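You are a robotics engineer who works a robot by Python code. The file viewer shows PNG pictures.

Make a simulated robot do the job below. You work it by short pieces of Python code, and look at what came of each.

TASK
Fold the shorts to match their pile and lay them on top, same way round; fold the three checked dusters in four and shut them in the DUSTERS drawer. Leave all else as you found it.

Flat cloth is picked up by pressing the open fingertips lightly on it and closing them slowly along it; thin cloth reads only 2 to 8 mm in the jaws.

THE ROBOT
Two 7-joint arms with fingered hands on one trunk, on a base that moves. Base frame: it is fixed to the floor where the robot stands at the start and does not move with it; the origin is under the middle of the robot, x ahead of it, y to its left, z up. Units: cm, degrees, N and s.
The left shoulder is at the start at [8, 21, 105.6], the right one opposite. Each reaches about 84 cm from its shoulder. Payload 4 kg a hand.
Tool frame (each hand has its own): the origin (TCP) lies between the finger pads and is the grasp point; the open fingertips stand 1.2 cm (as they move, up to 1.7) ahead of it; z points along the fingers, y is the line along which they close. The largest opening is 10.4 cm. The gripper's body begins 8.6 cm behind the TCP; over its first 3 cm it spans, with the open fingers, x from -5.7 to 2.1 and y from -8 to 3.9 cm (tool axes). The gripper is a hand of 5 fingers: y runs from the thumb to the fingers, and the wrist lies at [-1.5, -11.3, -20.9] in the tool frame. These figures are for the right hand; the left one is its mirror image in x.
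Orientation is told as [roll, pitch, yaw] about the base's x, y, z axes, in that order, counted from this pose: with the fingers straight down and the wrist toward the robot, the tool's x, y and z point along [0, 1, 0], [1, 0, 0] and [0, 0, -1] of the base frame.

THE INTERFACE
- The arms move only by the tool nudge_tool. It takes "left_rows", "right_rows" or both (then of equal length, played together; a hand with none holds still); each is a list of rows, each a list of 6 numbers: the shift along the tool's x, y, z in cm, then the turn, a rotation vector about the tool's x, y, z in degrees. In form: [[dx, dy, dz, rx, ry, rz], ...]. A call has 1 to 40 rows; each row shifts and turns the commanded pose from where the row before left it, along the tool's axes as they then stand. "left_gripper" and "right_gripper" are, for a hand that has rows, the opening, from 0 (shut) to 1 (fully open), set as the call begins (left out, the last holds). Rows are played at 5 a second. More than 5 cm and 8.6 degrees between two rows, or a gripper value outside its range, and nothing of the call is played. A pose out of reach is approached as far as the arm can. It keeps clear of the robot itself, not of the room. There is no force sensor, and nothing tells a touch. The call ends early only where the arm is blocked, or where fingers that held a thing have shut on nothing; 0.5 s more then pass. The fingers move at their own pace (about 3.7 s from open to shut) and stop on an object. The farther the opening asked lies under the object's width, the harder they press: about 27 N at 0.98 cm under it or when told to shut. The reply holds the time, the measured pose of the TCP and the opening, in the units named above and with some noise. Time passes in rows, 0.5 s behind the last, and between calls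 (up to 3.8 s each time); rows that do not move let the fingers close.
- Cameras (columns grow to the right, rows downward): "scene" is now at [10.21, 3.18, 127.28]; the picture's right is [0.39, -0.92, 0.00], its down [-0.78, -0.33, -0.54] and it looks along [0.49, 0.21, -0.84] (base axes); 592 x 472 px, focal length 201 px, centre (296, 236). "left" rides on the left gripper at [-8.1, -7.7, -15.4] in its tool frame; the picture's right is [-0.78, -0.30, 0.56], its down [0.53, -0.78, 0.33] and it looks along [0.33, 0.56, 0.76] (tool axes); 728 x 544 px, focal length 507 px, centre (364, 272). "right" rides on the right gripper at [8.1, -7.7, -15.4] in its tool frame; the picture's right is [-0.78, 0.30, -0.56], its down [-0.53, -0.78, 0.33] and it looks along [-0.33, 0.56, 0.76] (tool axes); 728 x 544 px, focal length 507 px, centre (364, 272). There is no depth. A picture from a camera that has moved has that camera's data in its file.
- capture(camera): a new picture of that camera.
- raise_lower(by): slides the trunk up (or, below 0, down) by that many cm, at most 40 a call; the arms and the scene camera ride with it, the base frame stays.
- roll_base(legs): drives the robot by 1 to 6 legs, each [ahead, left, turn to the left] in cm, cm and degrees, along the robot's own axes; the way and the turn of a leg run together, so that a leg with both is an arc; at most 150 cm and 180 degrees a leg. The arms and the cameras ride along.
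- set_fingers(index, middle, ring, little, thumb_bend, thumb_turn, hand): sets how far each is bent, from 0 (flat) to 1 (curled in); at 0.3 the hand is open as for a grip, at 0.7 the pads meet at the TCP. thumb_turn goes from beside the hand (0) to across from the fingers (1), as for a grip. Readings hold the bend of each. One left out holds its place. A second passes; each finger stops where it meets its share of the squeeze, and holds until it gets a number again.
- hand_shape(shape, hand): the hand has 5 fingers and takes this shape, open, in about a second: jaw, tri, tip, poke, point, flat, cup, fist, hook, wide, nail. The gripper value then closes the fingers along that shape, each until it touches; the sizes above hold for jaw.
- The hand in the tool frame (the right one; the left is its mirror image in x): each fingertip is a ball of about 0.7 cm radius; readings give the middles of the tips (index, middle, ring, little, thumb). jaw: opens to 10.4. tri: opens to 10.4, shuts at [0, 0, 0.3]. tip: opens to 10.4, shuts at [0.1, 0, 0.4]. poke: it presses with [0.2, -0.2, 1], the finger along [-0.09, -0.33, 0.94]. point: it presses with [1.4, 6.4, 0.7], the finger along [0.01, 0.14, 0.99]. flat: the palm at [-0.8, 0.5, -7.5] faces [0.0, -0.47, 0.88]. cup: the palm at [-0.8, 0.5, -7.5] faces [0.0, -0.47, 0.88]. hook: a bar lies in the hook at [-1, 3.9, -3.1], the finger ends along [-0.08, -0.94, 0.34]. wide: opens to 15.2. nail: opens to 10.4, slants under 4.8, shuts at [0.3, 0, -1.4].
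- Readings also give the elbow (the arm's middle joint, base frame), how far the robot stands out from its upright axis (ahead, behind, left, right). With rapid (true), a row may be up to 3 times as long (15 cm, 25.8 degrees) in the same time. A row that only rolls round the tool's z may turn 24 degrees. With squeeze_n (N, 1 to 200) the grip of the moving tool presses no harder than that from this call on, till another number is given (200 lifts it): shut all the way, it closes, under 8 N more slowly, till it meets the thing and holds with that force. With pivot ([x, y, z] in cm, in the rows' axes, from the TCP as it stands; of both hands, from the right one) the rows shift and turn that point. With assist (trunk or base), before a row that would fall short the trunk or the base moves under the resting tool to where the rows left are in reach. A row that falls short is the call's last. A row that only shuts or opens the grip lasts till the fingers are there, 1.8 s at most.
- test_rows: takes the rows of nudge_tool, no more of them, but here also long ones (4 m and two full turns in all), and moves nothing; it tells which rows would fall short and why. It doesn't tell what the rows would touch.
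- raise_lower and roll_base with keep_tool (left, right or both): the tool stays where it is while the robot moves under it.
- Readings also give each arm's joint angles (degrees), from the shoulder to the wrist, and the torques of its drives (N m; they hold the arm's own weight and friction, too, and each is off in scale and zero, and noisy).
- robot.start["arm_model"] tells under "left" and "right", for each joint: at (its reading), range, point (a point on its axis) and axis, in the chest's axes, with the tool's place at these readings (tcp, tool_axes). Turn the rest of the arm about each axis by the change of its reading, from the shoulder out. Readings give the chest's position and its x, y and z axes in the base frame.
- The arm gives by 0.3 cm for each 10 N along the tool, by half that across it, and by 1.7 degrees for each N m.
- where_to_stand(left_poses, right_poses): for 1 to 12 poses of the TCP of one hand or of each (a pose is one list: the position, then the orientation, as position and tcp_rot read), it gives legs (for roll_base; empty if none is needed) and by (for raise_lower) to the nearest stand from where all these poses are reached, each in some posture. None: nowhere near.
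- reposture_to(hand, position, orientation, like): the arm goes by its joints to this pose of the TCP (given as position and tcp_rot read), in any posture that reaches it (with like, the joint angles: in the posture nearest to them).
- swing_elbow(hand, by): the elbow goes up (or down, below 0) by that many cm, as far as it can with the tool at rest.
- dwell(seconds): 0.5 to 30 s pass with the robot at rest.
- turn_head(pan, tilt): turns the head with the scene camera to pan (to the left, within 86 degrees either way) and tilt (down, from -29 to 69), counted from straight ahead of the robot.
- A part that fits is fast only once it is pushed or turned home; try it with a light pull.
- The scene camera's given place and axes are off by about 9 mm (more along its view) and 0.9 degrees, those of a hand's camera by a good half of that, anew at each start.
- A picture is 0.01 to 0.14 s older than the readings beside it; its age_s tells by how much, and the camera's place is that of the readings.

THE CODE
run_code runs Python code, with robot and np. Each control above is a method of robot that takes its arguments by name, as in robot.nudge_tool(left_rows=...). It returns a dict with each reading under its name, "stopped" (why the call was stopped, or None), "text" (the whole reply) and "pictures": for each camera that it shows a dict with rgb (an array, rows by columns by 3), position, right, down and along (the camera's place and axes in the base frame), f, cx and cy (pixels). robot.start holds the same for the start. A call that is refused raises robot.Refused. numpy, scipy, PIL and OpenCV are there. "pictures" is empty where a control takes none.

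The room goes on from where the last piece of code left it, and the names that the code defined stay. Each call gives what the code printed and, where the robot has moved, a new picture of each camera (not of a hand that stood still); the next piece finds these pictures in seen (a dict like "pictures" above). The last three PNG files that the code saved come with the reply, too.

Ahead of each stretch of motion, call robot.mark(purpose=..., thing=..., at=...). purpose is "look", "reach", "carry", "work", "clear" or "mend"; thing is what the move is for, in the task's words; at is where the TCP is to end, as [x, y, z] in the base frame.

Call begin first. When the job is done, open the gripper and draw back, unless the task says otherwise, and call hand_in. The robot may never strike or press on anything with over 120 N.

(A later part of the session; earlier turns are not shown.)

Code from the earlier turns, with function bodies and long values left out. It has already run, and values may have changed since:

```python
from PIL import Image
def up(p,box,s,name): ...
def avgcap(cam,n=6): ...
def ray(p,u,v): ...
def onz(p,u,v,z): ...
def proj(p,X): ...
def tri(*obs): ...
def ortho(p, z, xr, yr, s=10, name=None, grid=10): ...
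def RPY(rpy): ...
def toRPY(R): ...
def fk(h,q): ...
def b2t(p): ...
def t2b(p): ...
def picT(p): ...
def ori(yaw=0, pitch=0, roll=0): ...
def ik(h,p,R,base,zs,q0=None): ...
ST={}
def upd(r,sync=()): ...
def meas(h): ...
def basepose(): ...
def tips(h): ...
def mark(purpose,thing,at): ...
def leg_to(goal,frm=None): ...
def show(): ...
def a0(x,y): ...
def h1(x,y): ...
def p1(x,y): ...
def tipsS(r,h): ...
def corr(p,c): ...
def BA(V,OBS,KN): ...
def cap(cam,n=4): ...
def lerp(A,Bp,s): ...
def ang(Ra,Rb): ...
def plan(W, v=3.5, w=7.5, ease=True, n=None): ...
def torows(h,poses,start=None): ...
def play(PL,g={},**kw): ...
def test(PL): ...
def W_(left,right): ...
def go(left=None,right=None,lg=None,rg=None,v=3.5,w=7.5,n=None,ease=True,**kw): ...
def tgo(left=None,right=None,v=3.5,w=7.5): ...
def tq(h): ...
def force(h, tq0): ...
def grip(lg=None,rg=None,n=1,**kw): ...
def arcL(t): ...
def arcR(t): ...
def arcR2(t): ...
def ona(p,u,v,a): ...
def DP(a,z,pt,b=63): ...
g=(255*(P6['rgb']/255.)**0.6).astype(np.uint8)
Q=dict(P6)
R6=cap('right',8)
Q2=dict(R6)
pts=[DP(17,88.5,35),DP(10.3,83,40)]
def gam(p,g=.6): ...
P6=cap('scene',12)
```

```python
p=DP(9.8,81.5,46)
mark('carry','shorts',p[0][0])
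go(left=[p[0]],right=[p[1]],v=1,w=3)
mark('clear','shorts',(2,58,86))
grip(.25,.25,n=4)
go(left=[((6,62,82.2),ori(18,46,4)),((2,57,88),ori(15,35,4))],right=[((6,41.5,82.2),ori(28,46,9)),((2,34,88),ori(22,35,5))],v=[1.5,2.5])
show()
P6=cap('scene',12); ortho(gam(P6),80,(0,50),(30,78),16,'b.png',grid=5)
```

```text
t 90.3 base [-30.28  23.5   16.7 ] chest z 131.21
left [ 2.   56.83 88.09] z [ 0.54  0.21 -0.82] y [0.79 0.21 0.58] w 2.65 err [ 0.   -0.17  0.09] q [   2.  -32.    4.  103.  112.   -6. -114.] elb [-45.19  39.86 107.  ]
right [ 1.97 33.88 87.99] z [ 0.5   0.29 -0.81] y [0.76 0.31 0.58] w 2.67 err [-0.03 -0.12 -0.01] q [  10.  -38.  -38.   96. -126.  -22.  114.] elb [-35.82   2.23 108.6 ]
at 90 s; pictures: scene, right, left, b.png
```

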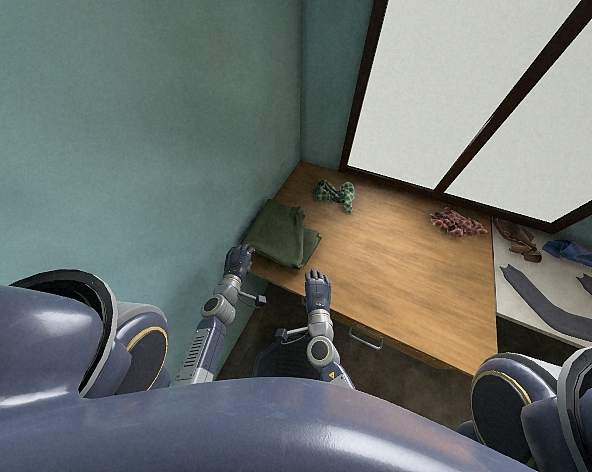

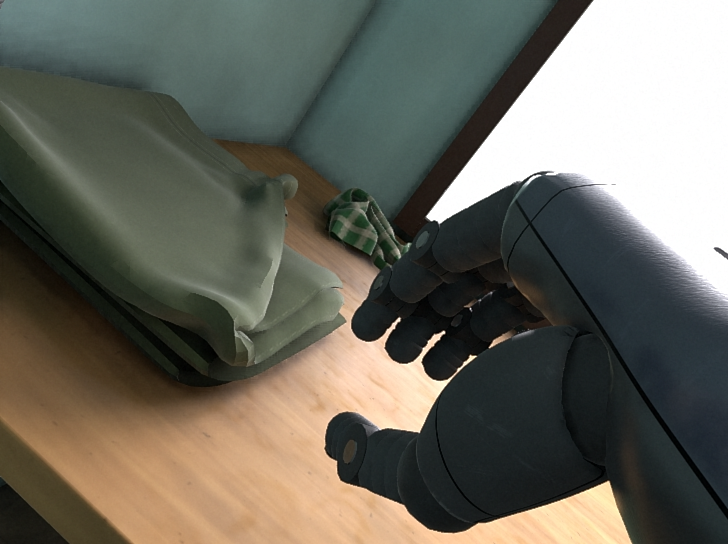

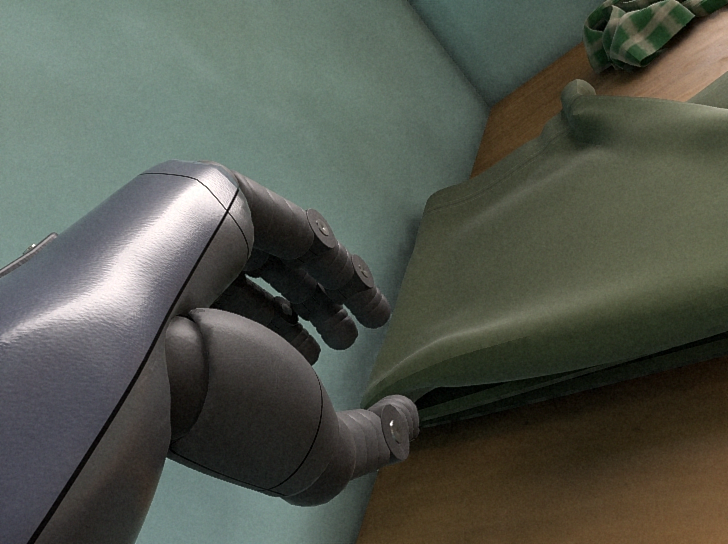

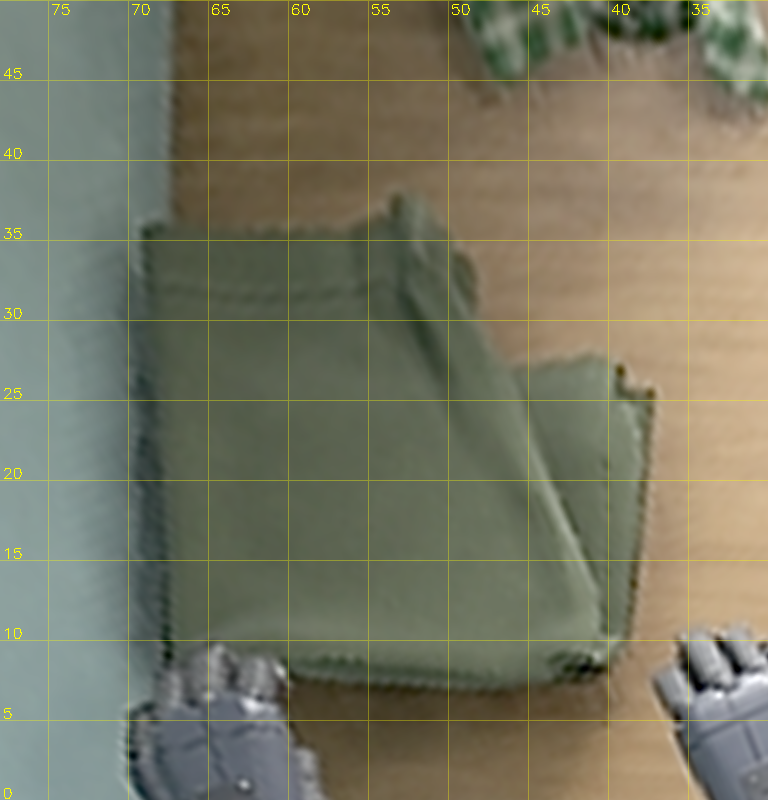

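```python
L7,R7=cap('left',8),cap('right',8)
print('corner top',tri((L7,578,81),(R7,290,176)),'waist left',tri((L7,432,194),(R7,167,95)))
up(gam(L7),(400,0,728,260),4,'a.png')
up(gam(R7),(130,110,430,400),4,'b.png')
up(gam(P6,.8),(300,165,370,225),14,'c.png')
```

```text
corner top (array([30.87, 50.3 , 84.03]), [0.05, 0.05]) waist left (array([31.28, 65.51, 82.66]), [0.18, 0.18])
at 90 s; pictures: a.png, b.png, c.png
```

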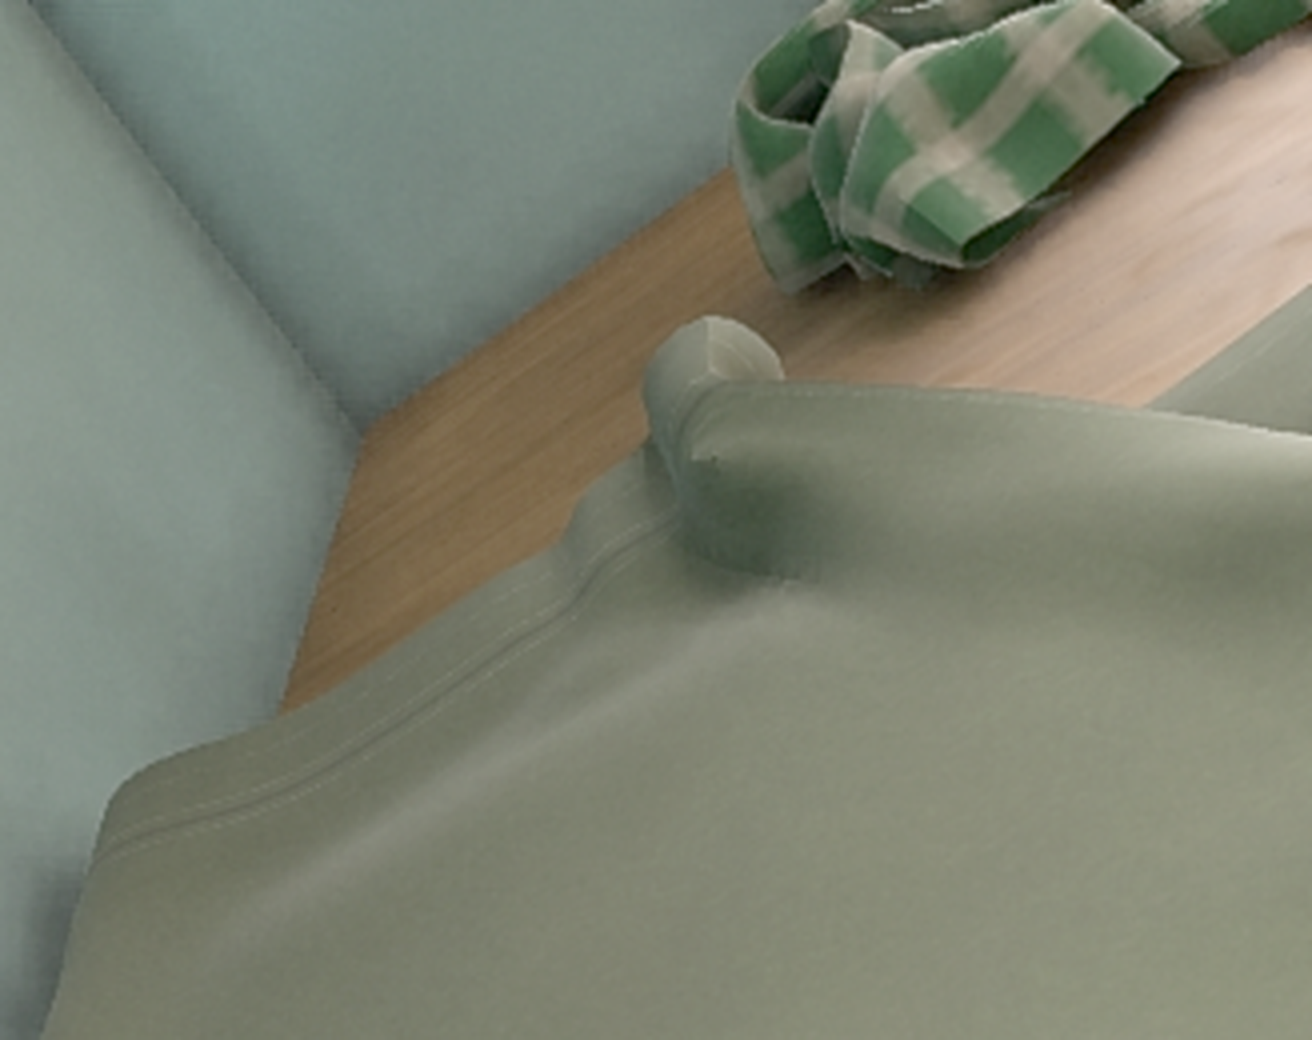

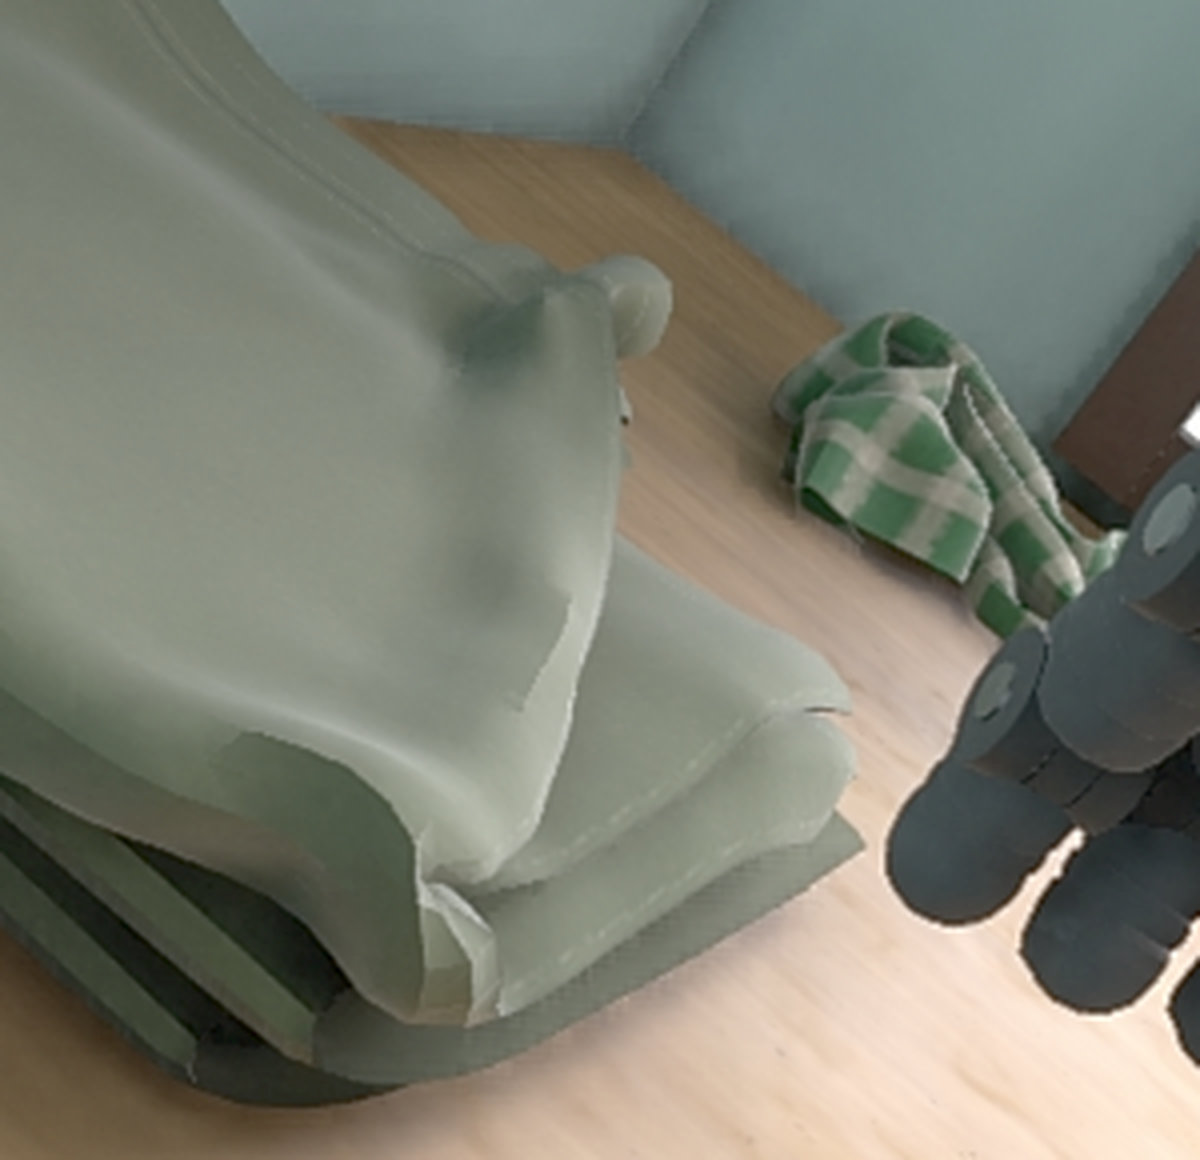

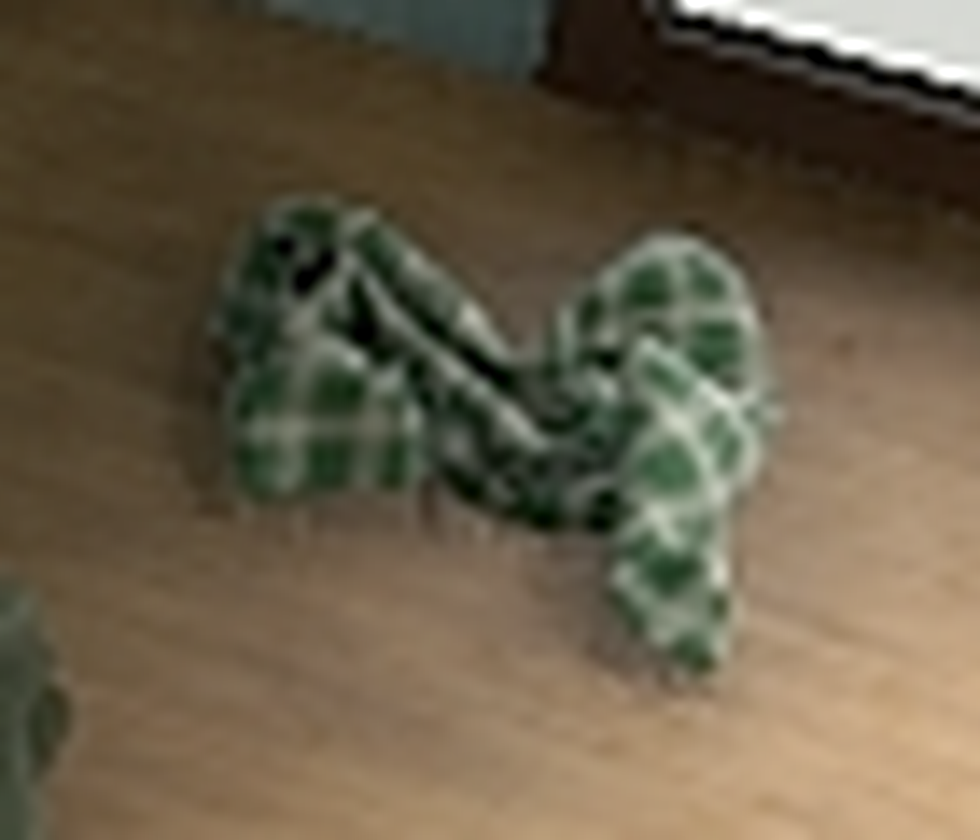

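```python
mark('reach','shorts',(33,56,88))
r=tgo(left=[((12,57,96),ori(10,22)),((22,58,102),ori(0,5))],right=[((12,31,96),ori(18,25)),((24,26,103),ori(15,15))])
if 'every row' in r['text']:
    go(left=[((12,57,96),ori(10,22)),((22,58,102),ori(0,5))],right=[((12,31,96),ori(18,25)),((24,26,103),ori(15,15))],lg=.12,rg=.4)
    show()
```

```text
TEST 9 rows: every row is in reach
left fingertips at the last pose, as now bent (base frame): [[79.3, 76.7, 101.8], [79.5, 78.4, 101.8], [79.7, 80.0, 102.1], [80.1, 81.5, 103.4], [75.3, 77.9, 101.5]]
right fingertips at the last pose, as now bent (base frame): [[76.5, 46.5, 103.1], [76.7, 44.8, 103.1], [76.7, 43.2, 103.5], [76.8, 41.7, 104.7], [72.6, 45.5, 102.1]]
t 94.6 base [-30.28  23.5   16.7 ] chest z 131.15
left [ 22.05  57.84 101.95] z [ 0.08 -0.   -1.  ] y [1.   0.   0.08] w 1.08 err [ 0.05 -0.16 -0.05] q [ 26.  37. -33.  88.  25. -76.  -4.] elb [-16.88  58.14 106.2 ]
right [ 23.98  25.93 103.  ] z [ 0.26  0.07 -0.96] y [0.93 0.25 0.26] w 4.05 err [-0.02 -0.07  0.  ] q [ 19.  16. -38. 112.  -9. -75.  22.] elb [ -9.53   4.24 101.9 ]
at 95 s; pictures: scene, right, left
```

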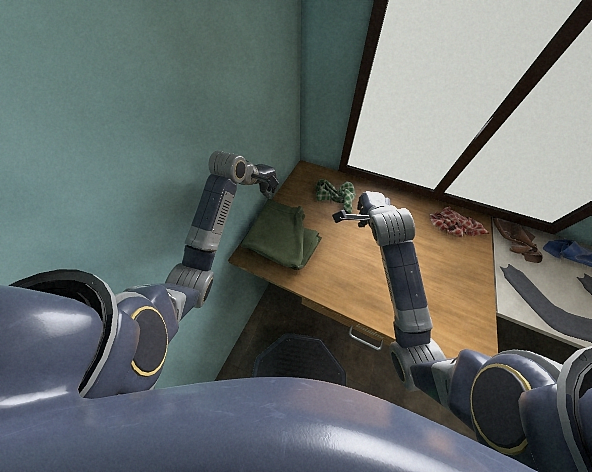

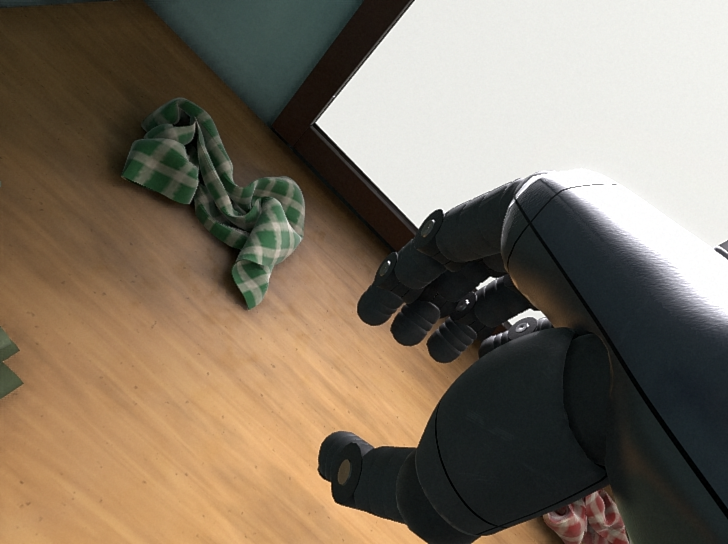

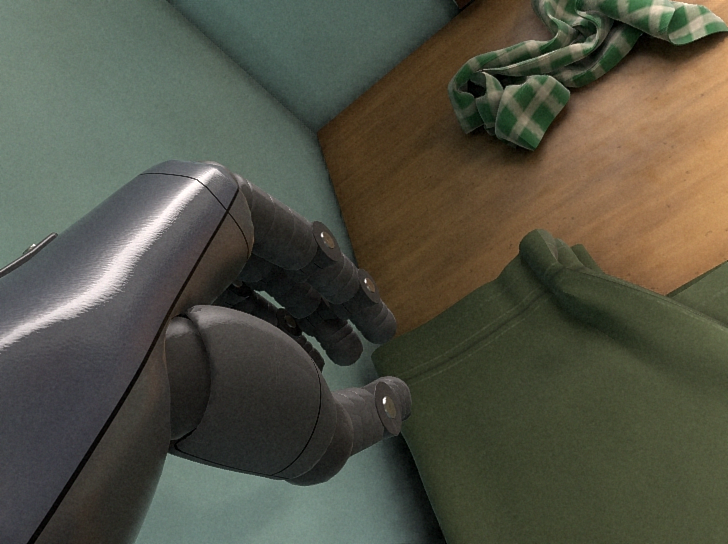

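```python
L8,R8=cap('left',6),cap('right',6)
mark('reach','shorts',(32,54,90))
upd(robot.raise_lower(by=-12),('left','right'))
upd(robot.roll_base(legs=[leg_to((-21,19,15))]),('left','right'))
show()
L9,R9,P9=cap('left',6),cap('right',6),cap('scene',8)
up(gam(L8,.75),(430,0,728,330),3.5,'a.png')
up(gam(R8,.75),(100,80,330,320),5,'b.png')
```

```text
t 98.4 base [-20.65  18.98  15.1 ] chest z 119.17
left [32.44 51.74 89.96] z [ 0.08 -0.   -1.  ] y [ 1.   -0.03  0.08] w 1.08 err [0. 0. 0.] q [ 27.  37. -34.  88.  26. -76.  -3.] elb [-6.57 53.42 94.4 ]
right [33.42 19.72 90.99] z [ 0.26  0.06 -0.97] y [0.94 0.23 0.26] w 4.05 err [0. 0. 0.] q [ 19.  16. -38. 112.  -9. -76.  22.] elb [-0.66 -1.01 89.9 ]
at 98 s; pictures: scene, right, left, a.png, b.png
```

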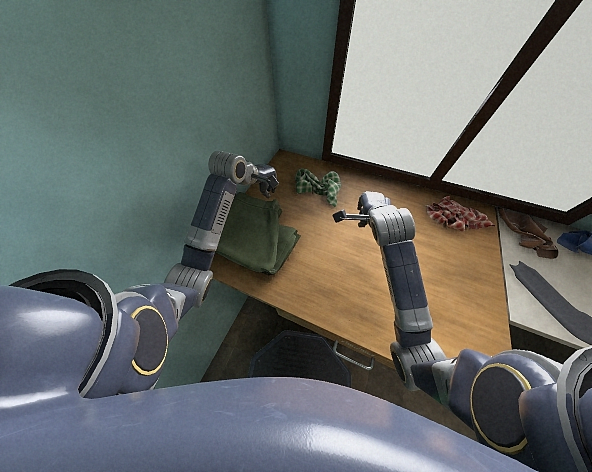

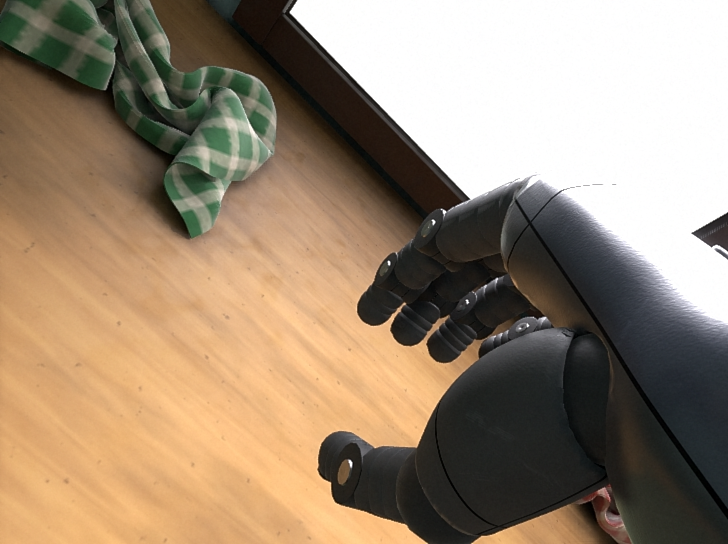

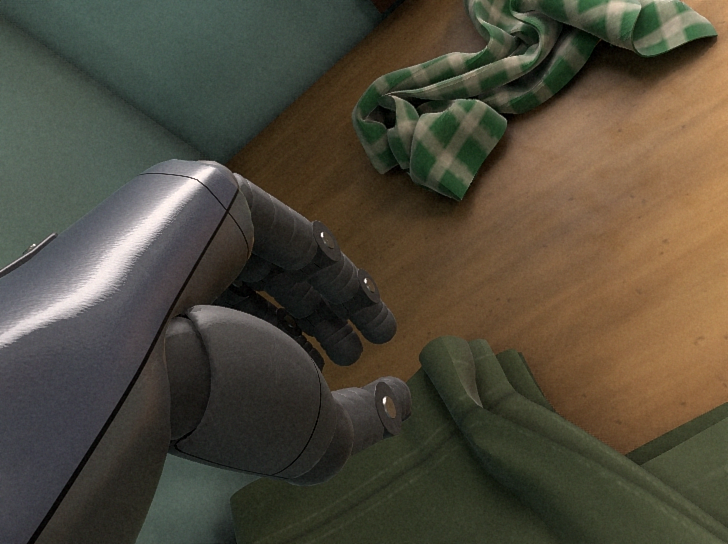

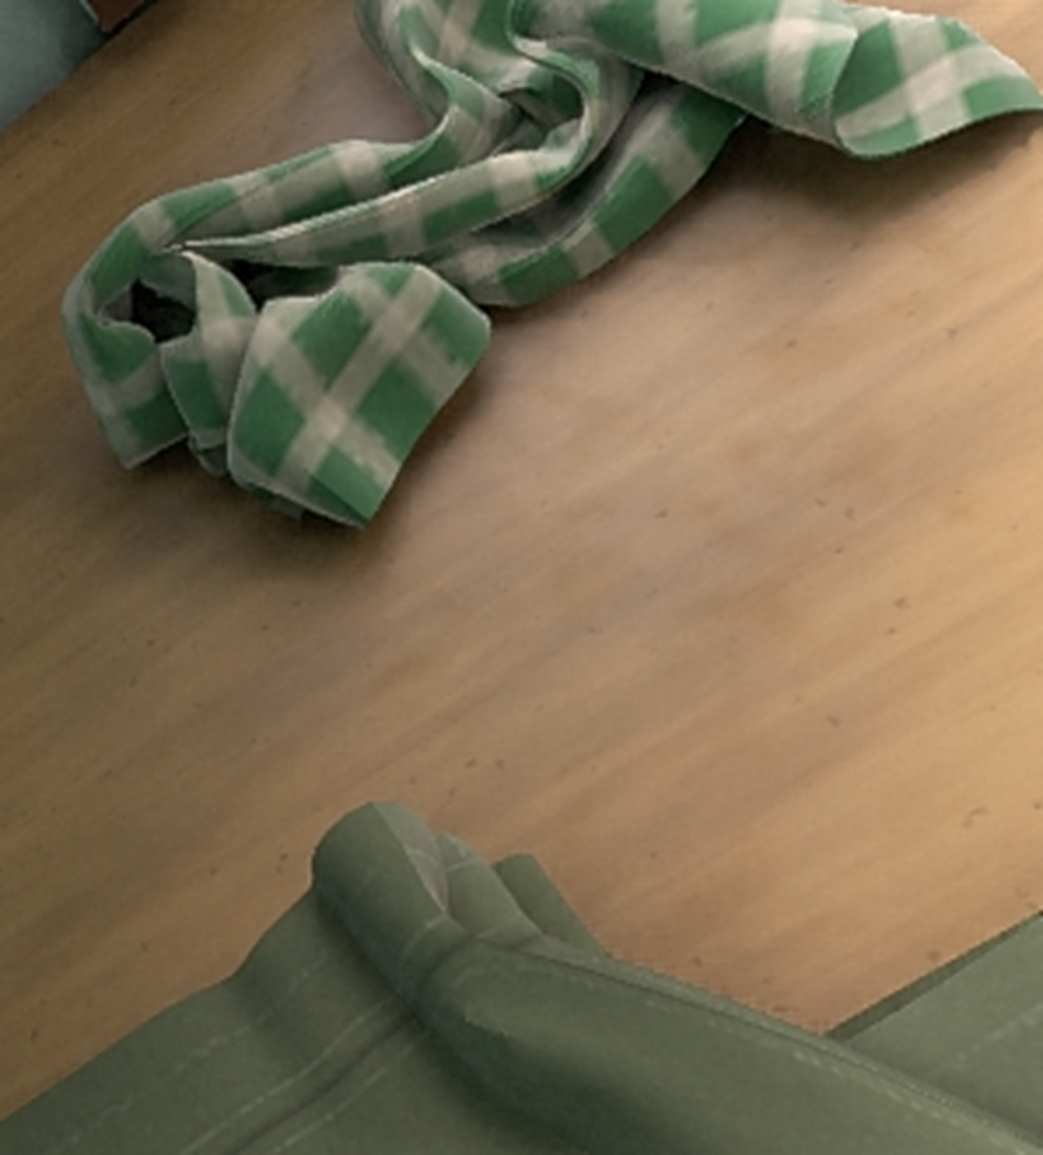

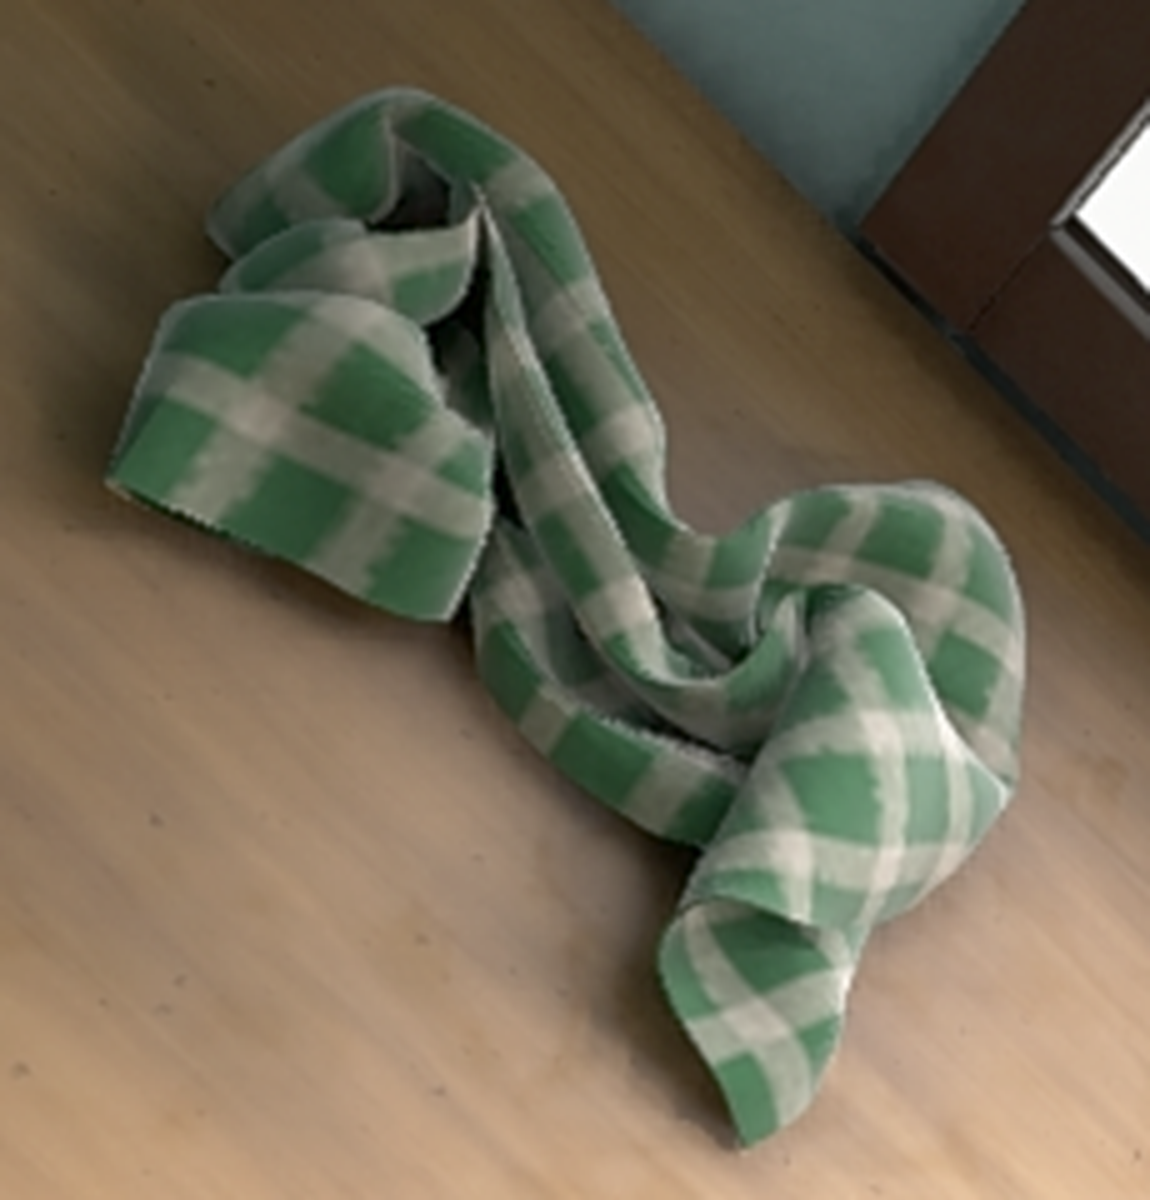

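```python
print('curl top',tri((L8,537,229),(L9,447,336),(L7,578,80)))
print('curl junction',tri((L8,565.7,268.6),(L9,484,408)))
print('waist left',tri((L8,372,353),(L9,232,497)))
print('green tip',tri((R8,249,310),(R9,191,239),(L9,717,36)))
print('flap c1',tri((R8,122,177),(L8,534,150),(L9,461,200)),'c2',tri((R8,190,204),(L8,570,92),(L9,507,122),(R9,106,91)))
print('tip side l',tri((R8,232,271),(R9,164,183),(L9,645,55)))
ortho(gam(R9,.8),77,(40,70),(20,55),28,'a.png',grid=5)
ortho(gam(L9,.7),81.5,(22,42),(42,66),35,'b.png',grid=5)
```

```text
curl top (array([35.65, 50.93, 82.76]), [0.11, 0.12, 0.01])
curl junction (array([31.59, 50.79, 82.62]), [0.11, 0.11])
waist left (array([34.78, 68.26, 81.43]), [0.05, 0.05])
green tip (array([46.31, 29.94, 76.53]), [0.07, 0.04, 0.1])
flap c1 (array([47.  , 47.47, 77.41]), [0.09, 0.08, 0.04]) c2 (array([50.84, 41.85, 77.12]), [0.06, 0.05, 0.11, 0.12])
tip side l (array([46.99, 33.72, 78.18]), [0.12, 0.11, 0.11])
at 98 s; pictures: a.png, b.png
```

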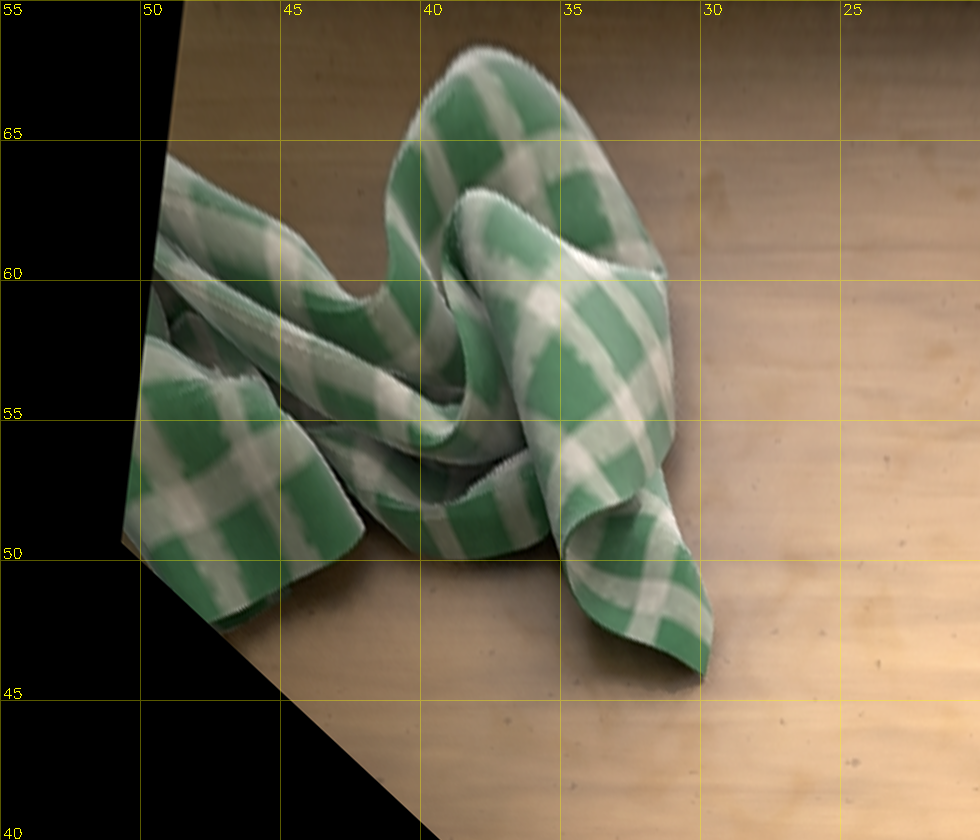

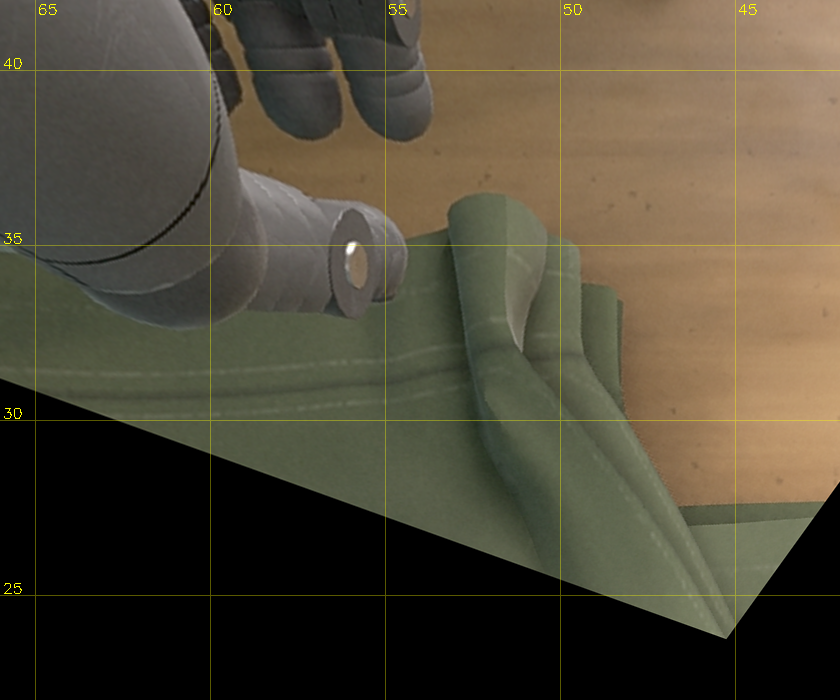

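```python
RG=ori(30)
WL=[((32.8,56,85),ori(-3)),((32.8,55.5,81.8),ori(-3))]; WR=[((42,27,86),ori(25,5)),((48.25,31.15,82),RG)]
r=tgo(left=WL,right=WR)
if 'every row' in r['text']:
    mark('work','shorts',(32.8,49.8,80.7))
    go(left=WL,right=WR,rg=.37,v=2.5)
    T0={h:tq(h) for h in('left','right')}
    go(left=[((32.8,52,81.5),ori(-3)),((32.8,49.9,80.8),ori(-3))],v=1.0)
    print(force('left',T0['left']))
    mark('clear','shorts',(28,52,92))
    go(left=[((32.8,49.6,83),ori(-3)),((28,52,92),ori(-10,5))],lg=.5,v=[1.5,3])
    show()
```

```text
TEST 7 rows: every row is in reach
left fingertips at the last pose, as now bent (base frame): [[88.9, 72.8, 81.5], [89.1, 74.5, 81.5], [89.5, 76.1, 81.9], [90.0, 77.6, 83.1], [86.2, 74.0, 81.6]]
right fingertips at the last pose, as now bent (base frame): [[101.7, 49.0, 81.6], [102.3, 47.4, 81.6], [102.9, 45.8, 82.0], [103.7, 44.5, 83.2], [96.7, 46.3, 81.7]]
[2.34 2.78 1.89]
t 105.3 base [-20.65  18.99  15.1 ] chest z 119.13
left [27.92 52.05 92.06] z [ 0.09 -0.01 -1.  ] y [ 0.98 -0.17  0.09] w 5.21 err [-0.08  0.05  0.06] q [ 33.  35. -33.  96.  33. -84. -14.] elb [-8.63 53.71 93.49]
right [48.27 31.2  81.94] z [-0. -0. -1.] y [ 0.87  0.5  -0.  ] w 3.89 err [ 0.02  0.05 -0.06] q [  0.  54. -32.  43.  21. -55.   8.] elb [ 15.34   5.63 100.2 ]
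at 105 s; pictures: scene, right, left
```

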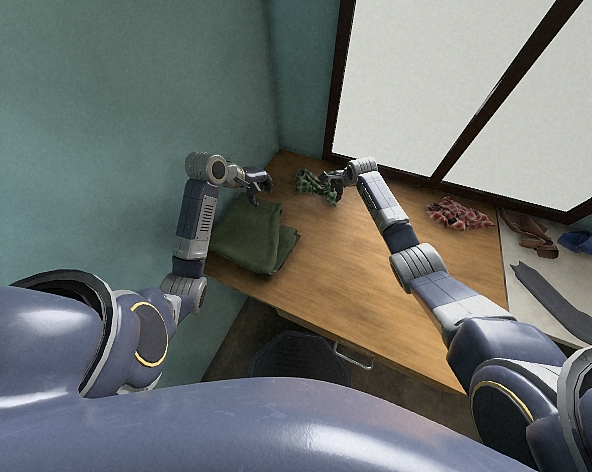

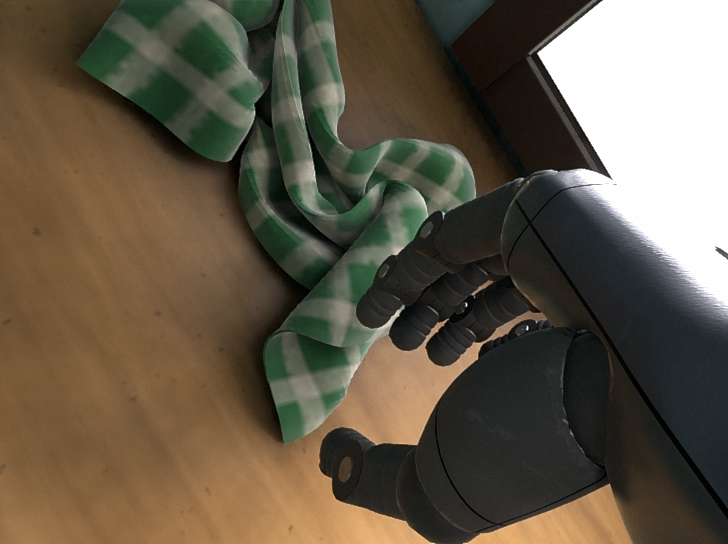

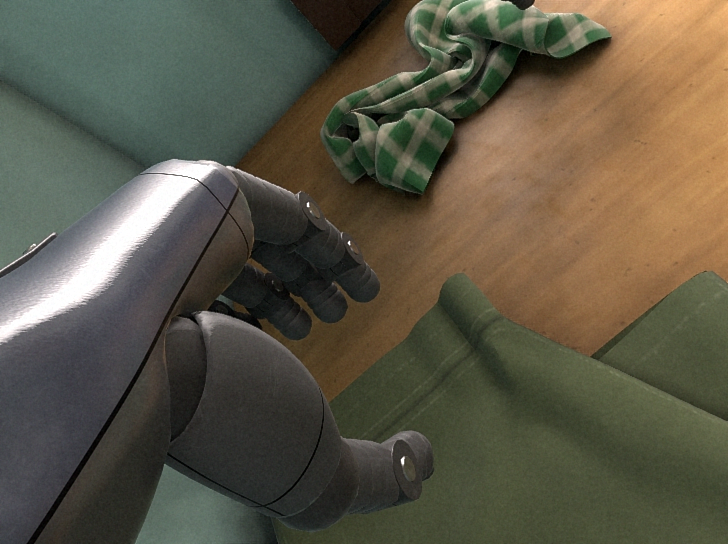

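```python
P10,L10=cap('scene',12),cap('left',6)
a=ortho(gam(P9),80.3,(0,45),(30,75),16,grid=5); b=ortho(gam(P10),80.3,(0,45),(30,75),16,grid=5)
Image.fromarray(np.hstack([a,b])).save('a.png')
ortho(gam(L10,.7),81,(15,42),(35,70),30,'b.png',grid=5)
```

```text
at 105 s; pictures: a.png, b.png
```

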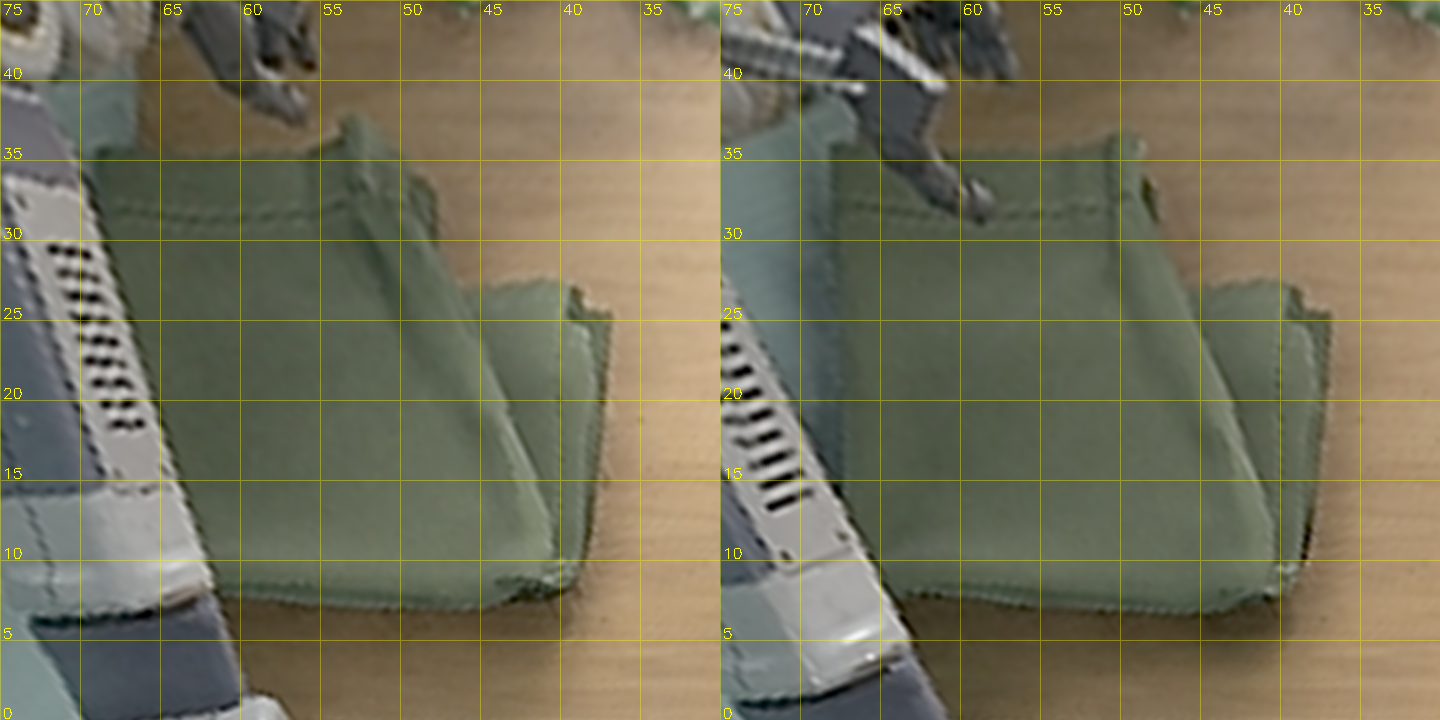

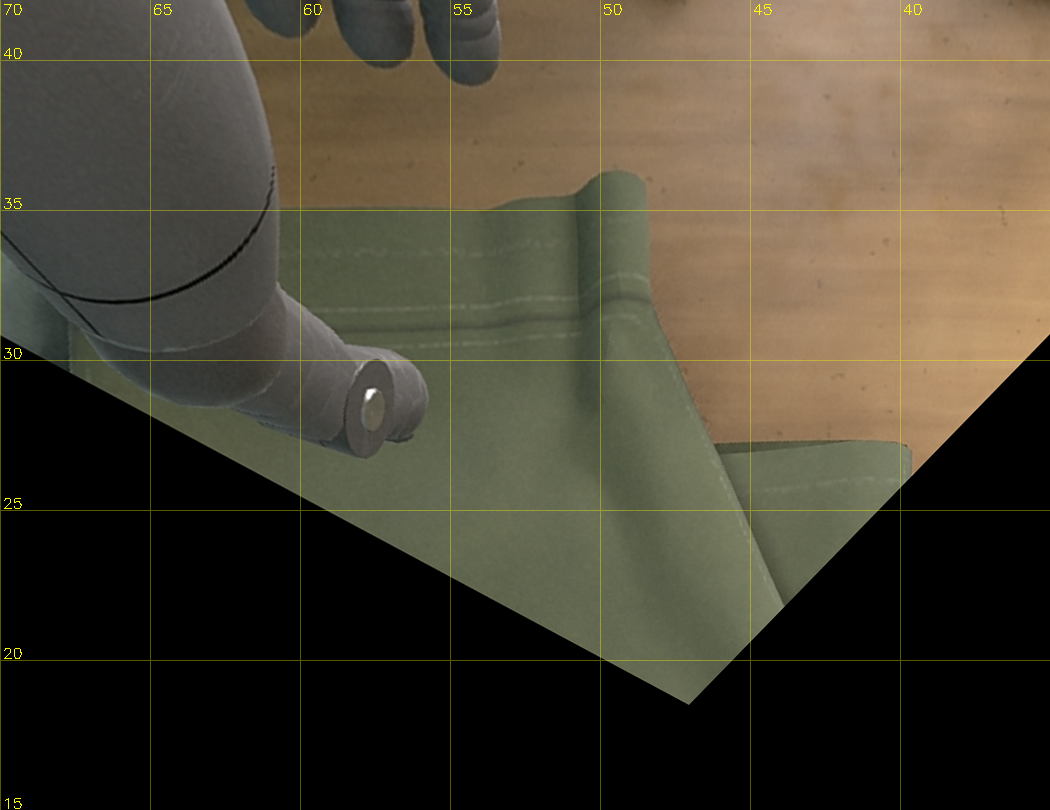

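```python
R10=cap('right'); print(tri((R10,283,442),(L10,611,37)))
def pinch(L=None,R=None,z=76.85,wait=8,v=(1.6,.6)):
    hs={h:x for h,x in(('left',L),('right',R)) if x is not None}
    T0={h:tq(h) for h in hs}
    W={h:[((x[0][0],x[0][1],(x[0][2] if len(x[0])>2 else z)+1.2),x[1]),((x[0][0],x[0][1],x[0][2] if len(x[0])>2 else z),x[1])] for h,x in hs.items()}
    play(plan(W,list(v)))
    for h in hs: print(h,'press',force(h,T0[h]),'tips z',tips(h)[:,2]-.7)
    return T0
mark('reach','green duster',(48.25,31.15,76.85))
T0=pinch(R=((48.3,31.2),RG))
```

```text
(array([46.51, 30.05, 76.51]), [0.14, 0.14])
right press [ 2.08 -0.18  9.45] tips z [76.41 76.36 76.78 77.93 76.39]
at 107 s; pictures: scene, right
```

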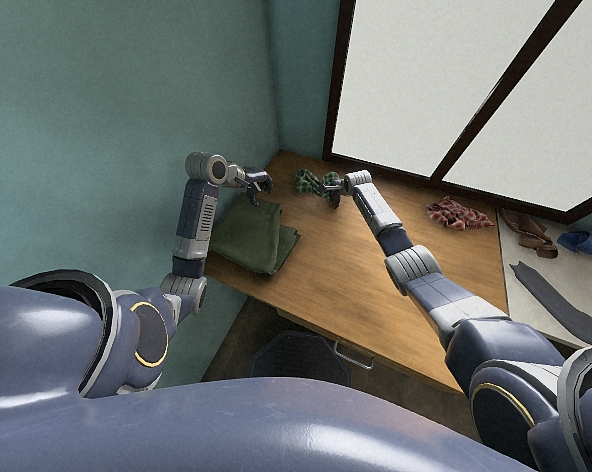

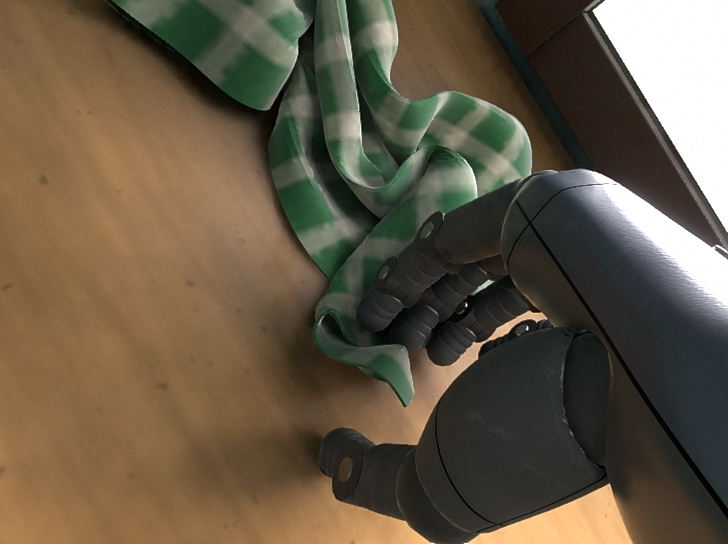

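```python
mark('work','green duster',(48.3,31.2,76.9))
grip(rg=0,n=7)
print(ST['right_fingertips'])
mark('carry','green duster',(44,29,92))
go(right=[((48.3,31.2,80),RG),((44,29,92),ori(25,10))],v=[1.5,3])
show()
```

```text
[[0.59, 1.74, 0.24], [-1.25, 1.39, 0.41], [-2.77, 1.14, 0.05], [-4.25, 1.39, -1.19], [0.19, 0.36, 0.1]]
t 113.4 base [-20.64  18.99  15.1 ] chest z 119.15
left [27.92 52.08 92.06] z [ 0.08 -0.01 -1.  ] y [ 0.98 -0.17  0.09] w 5.21 err [-0.08  0.08  0.06] q [ 33.  35. -33.  96.  33. -84. -14.] elb [-8.63 53.71 93.6 ]
right [43.97 29.07 91.99] z [ 0.15  0.07 -0.99] y [0.89 0.42 0.17] w 0.65 err [-0.03  0.07 -0.01] q [  8.  45. -34.  77.  11. -70.  18.] elb [12.53  2.07 96.7 ]
at 113 s; pictures: scene, right
```

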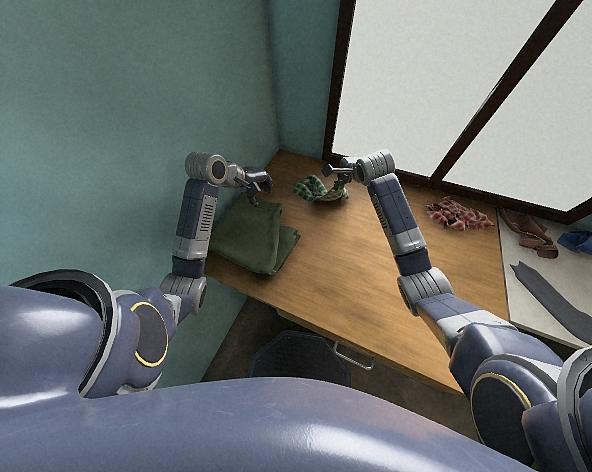

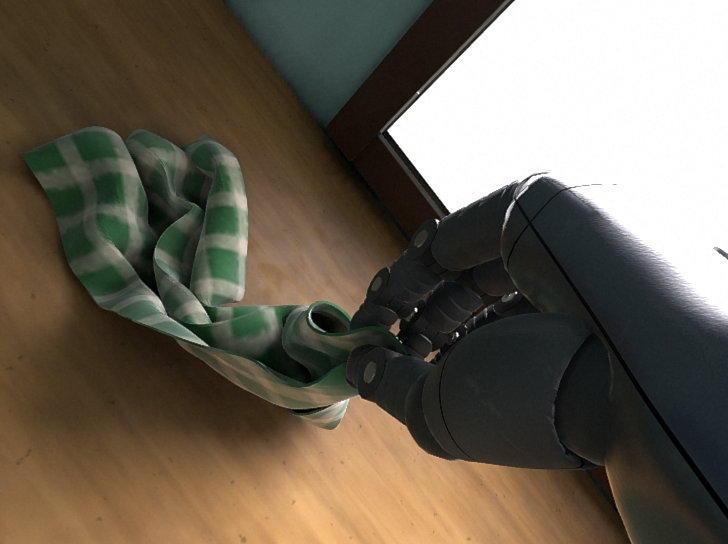

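```python
R11,L11,P11=cap('right',6),cap('left',6),cap('scene',10)
up(gam(R11,.7),(0,100,420,450),3.3,'a.png')
up(gam(L11,.7),(330,0,728,260),3.5,'b.png')
up(gam(P11,.8),(280,150,370,215),12,'c.png')
```

```text
at 113 s; pictures: a.png, b.png, c.png
```

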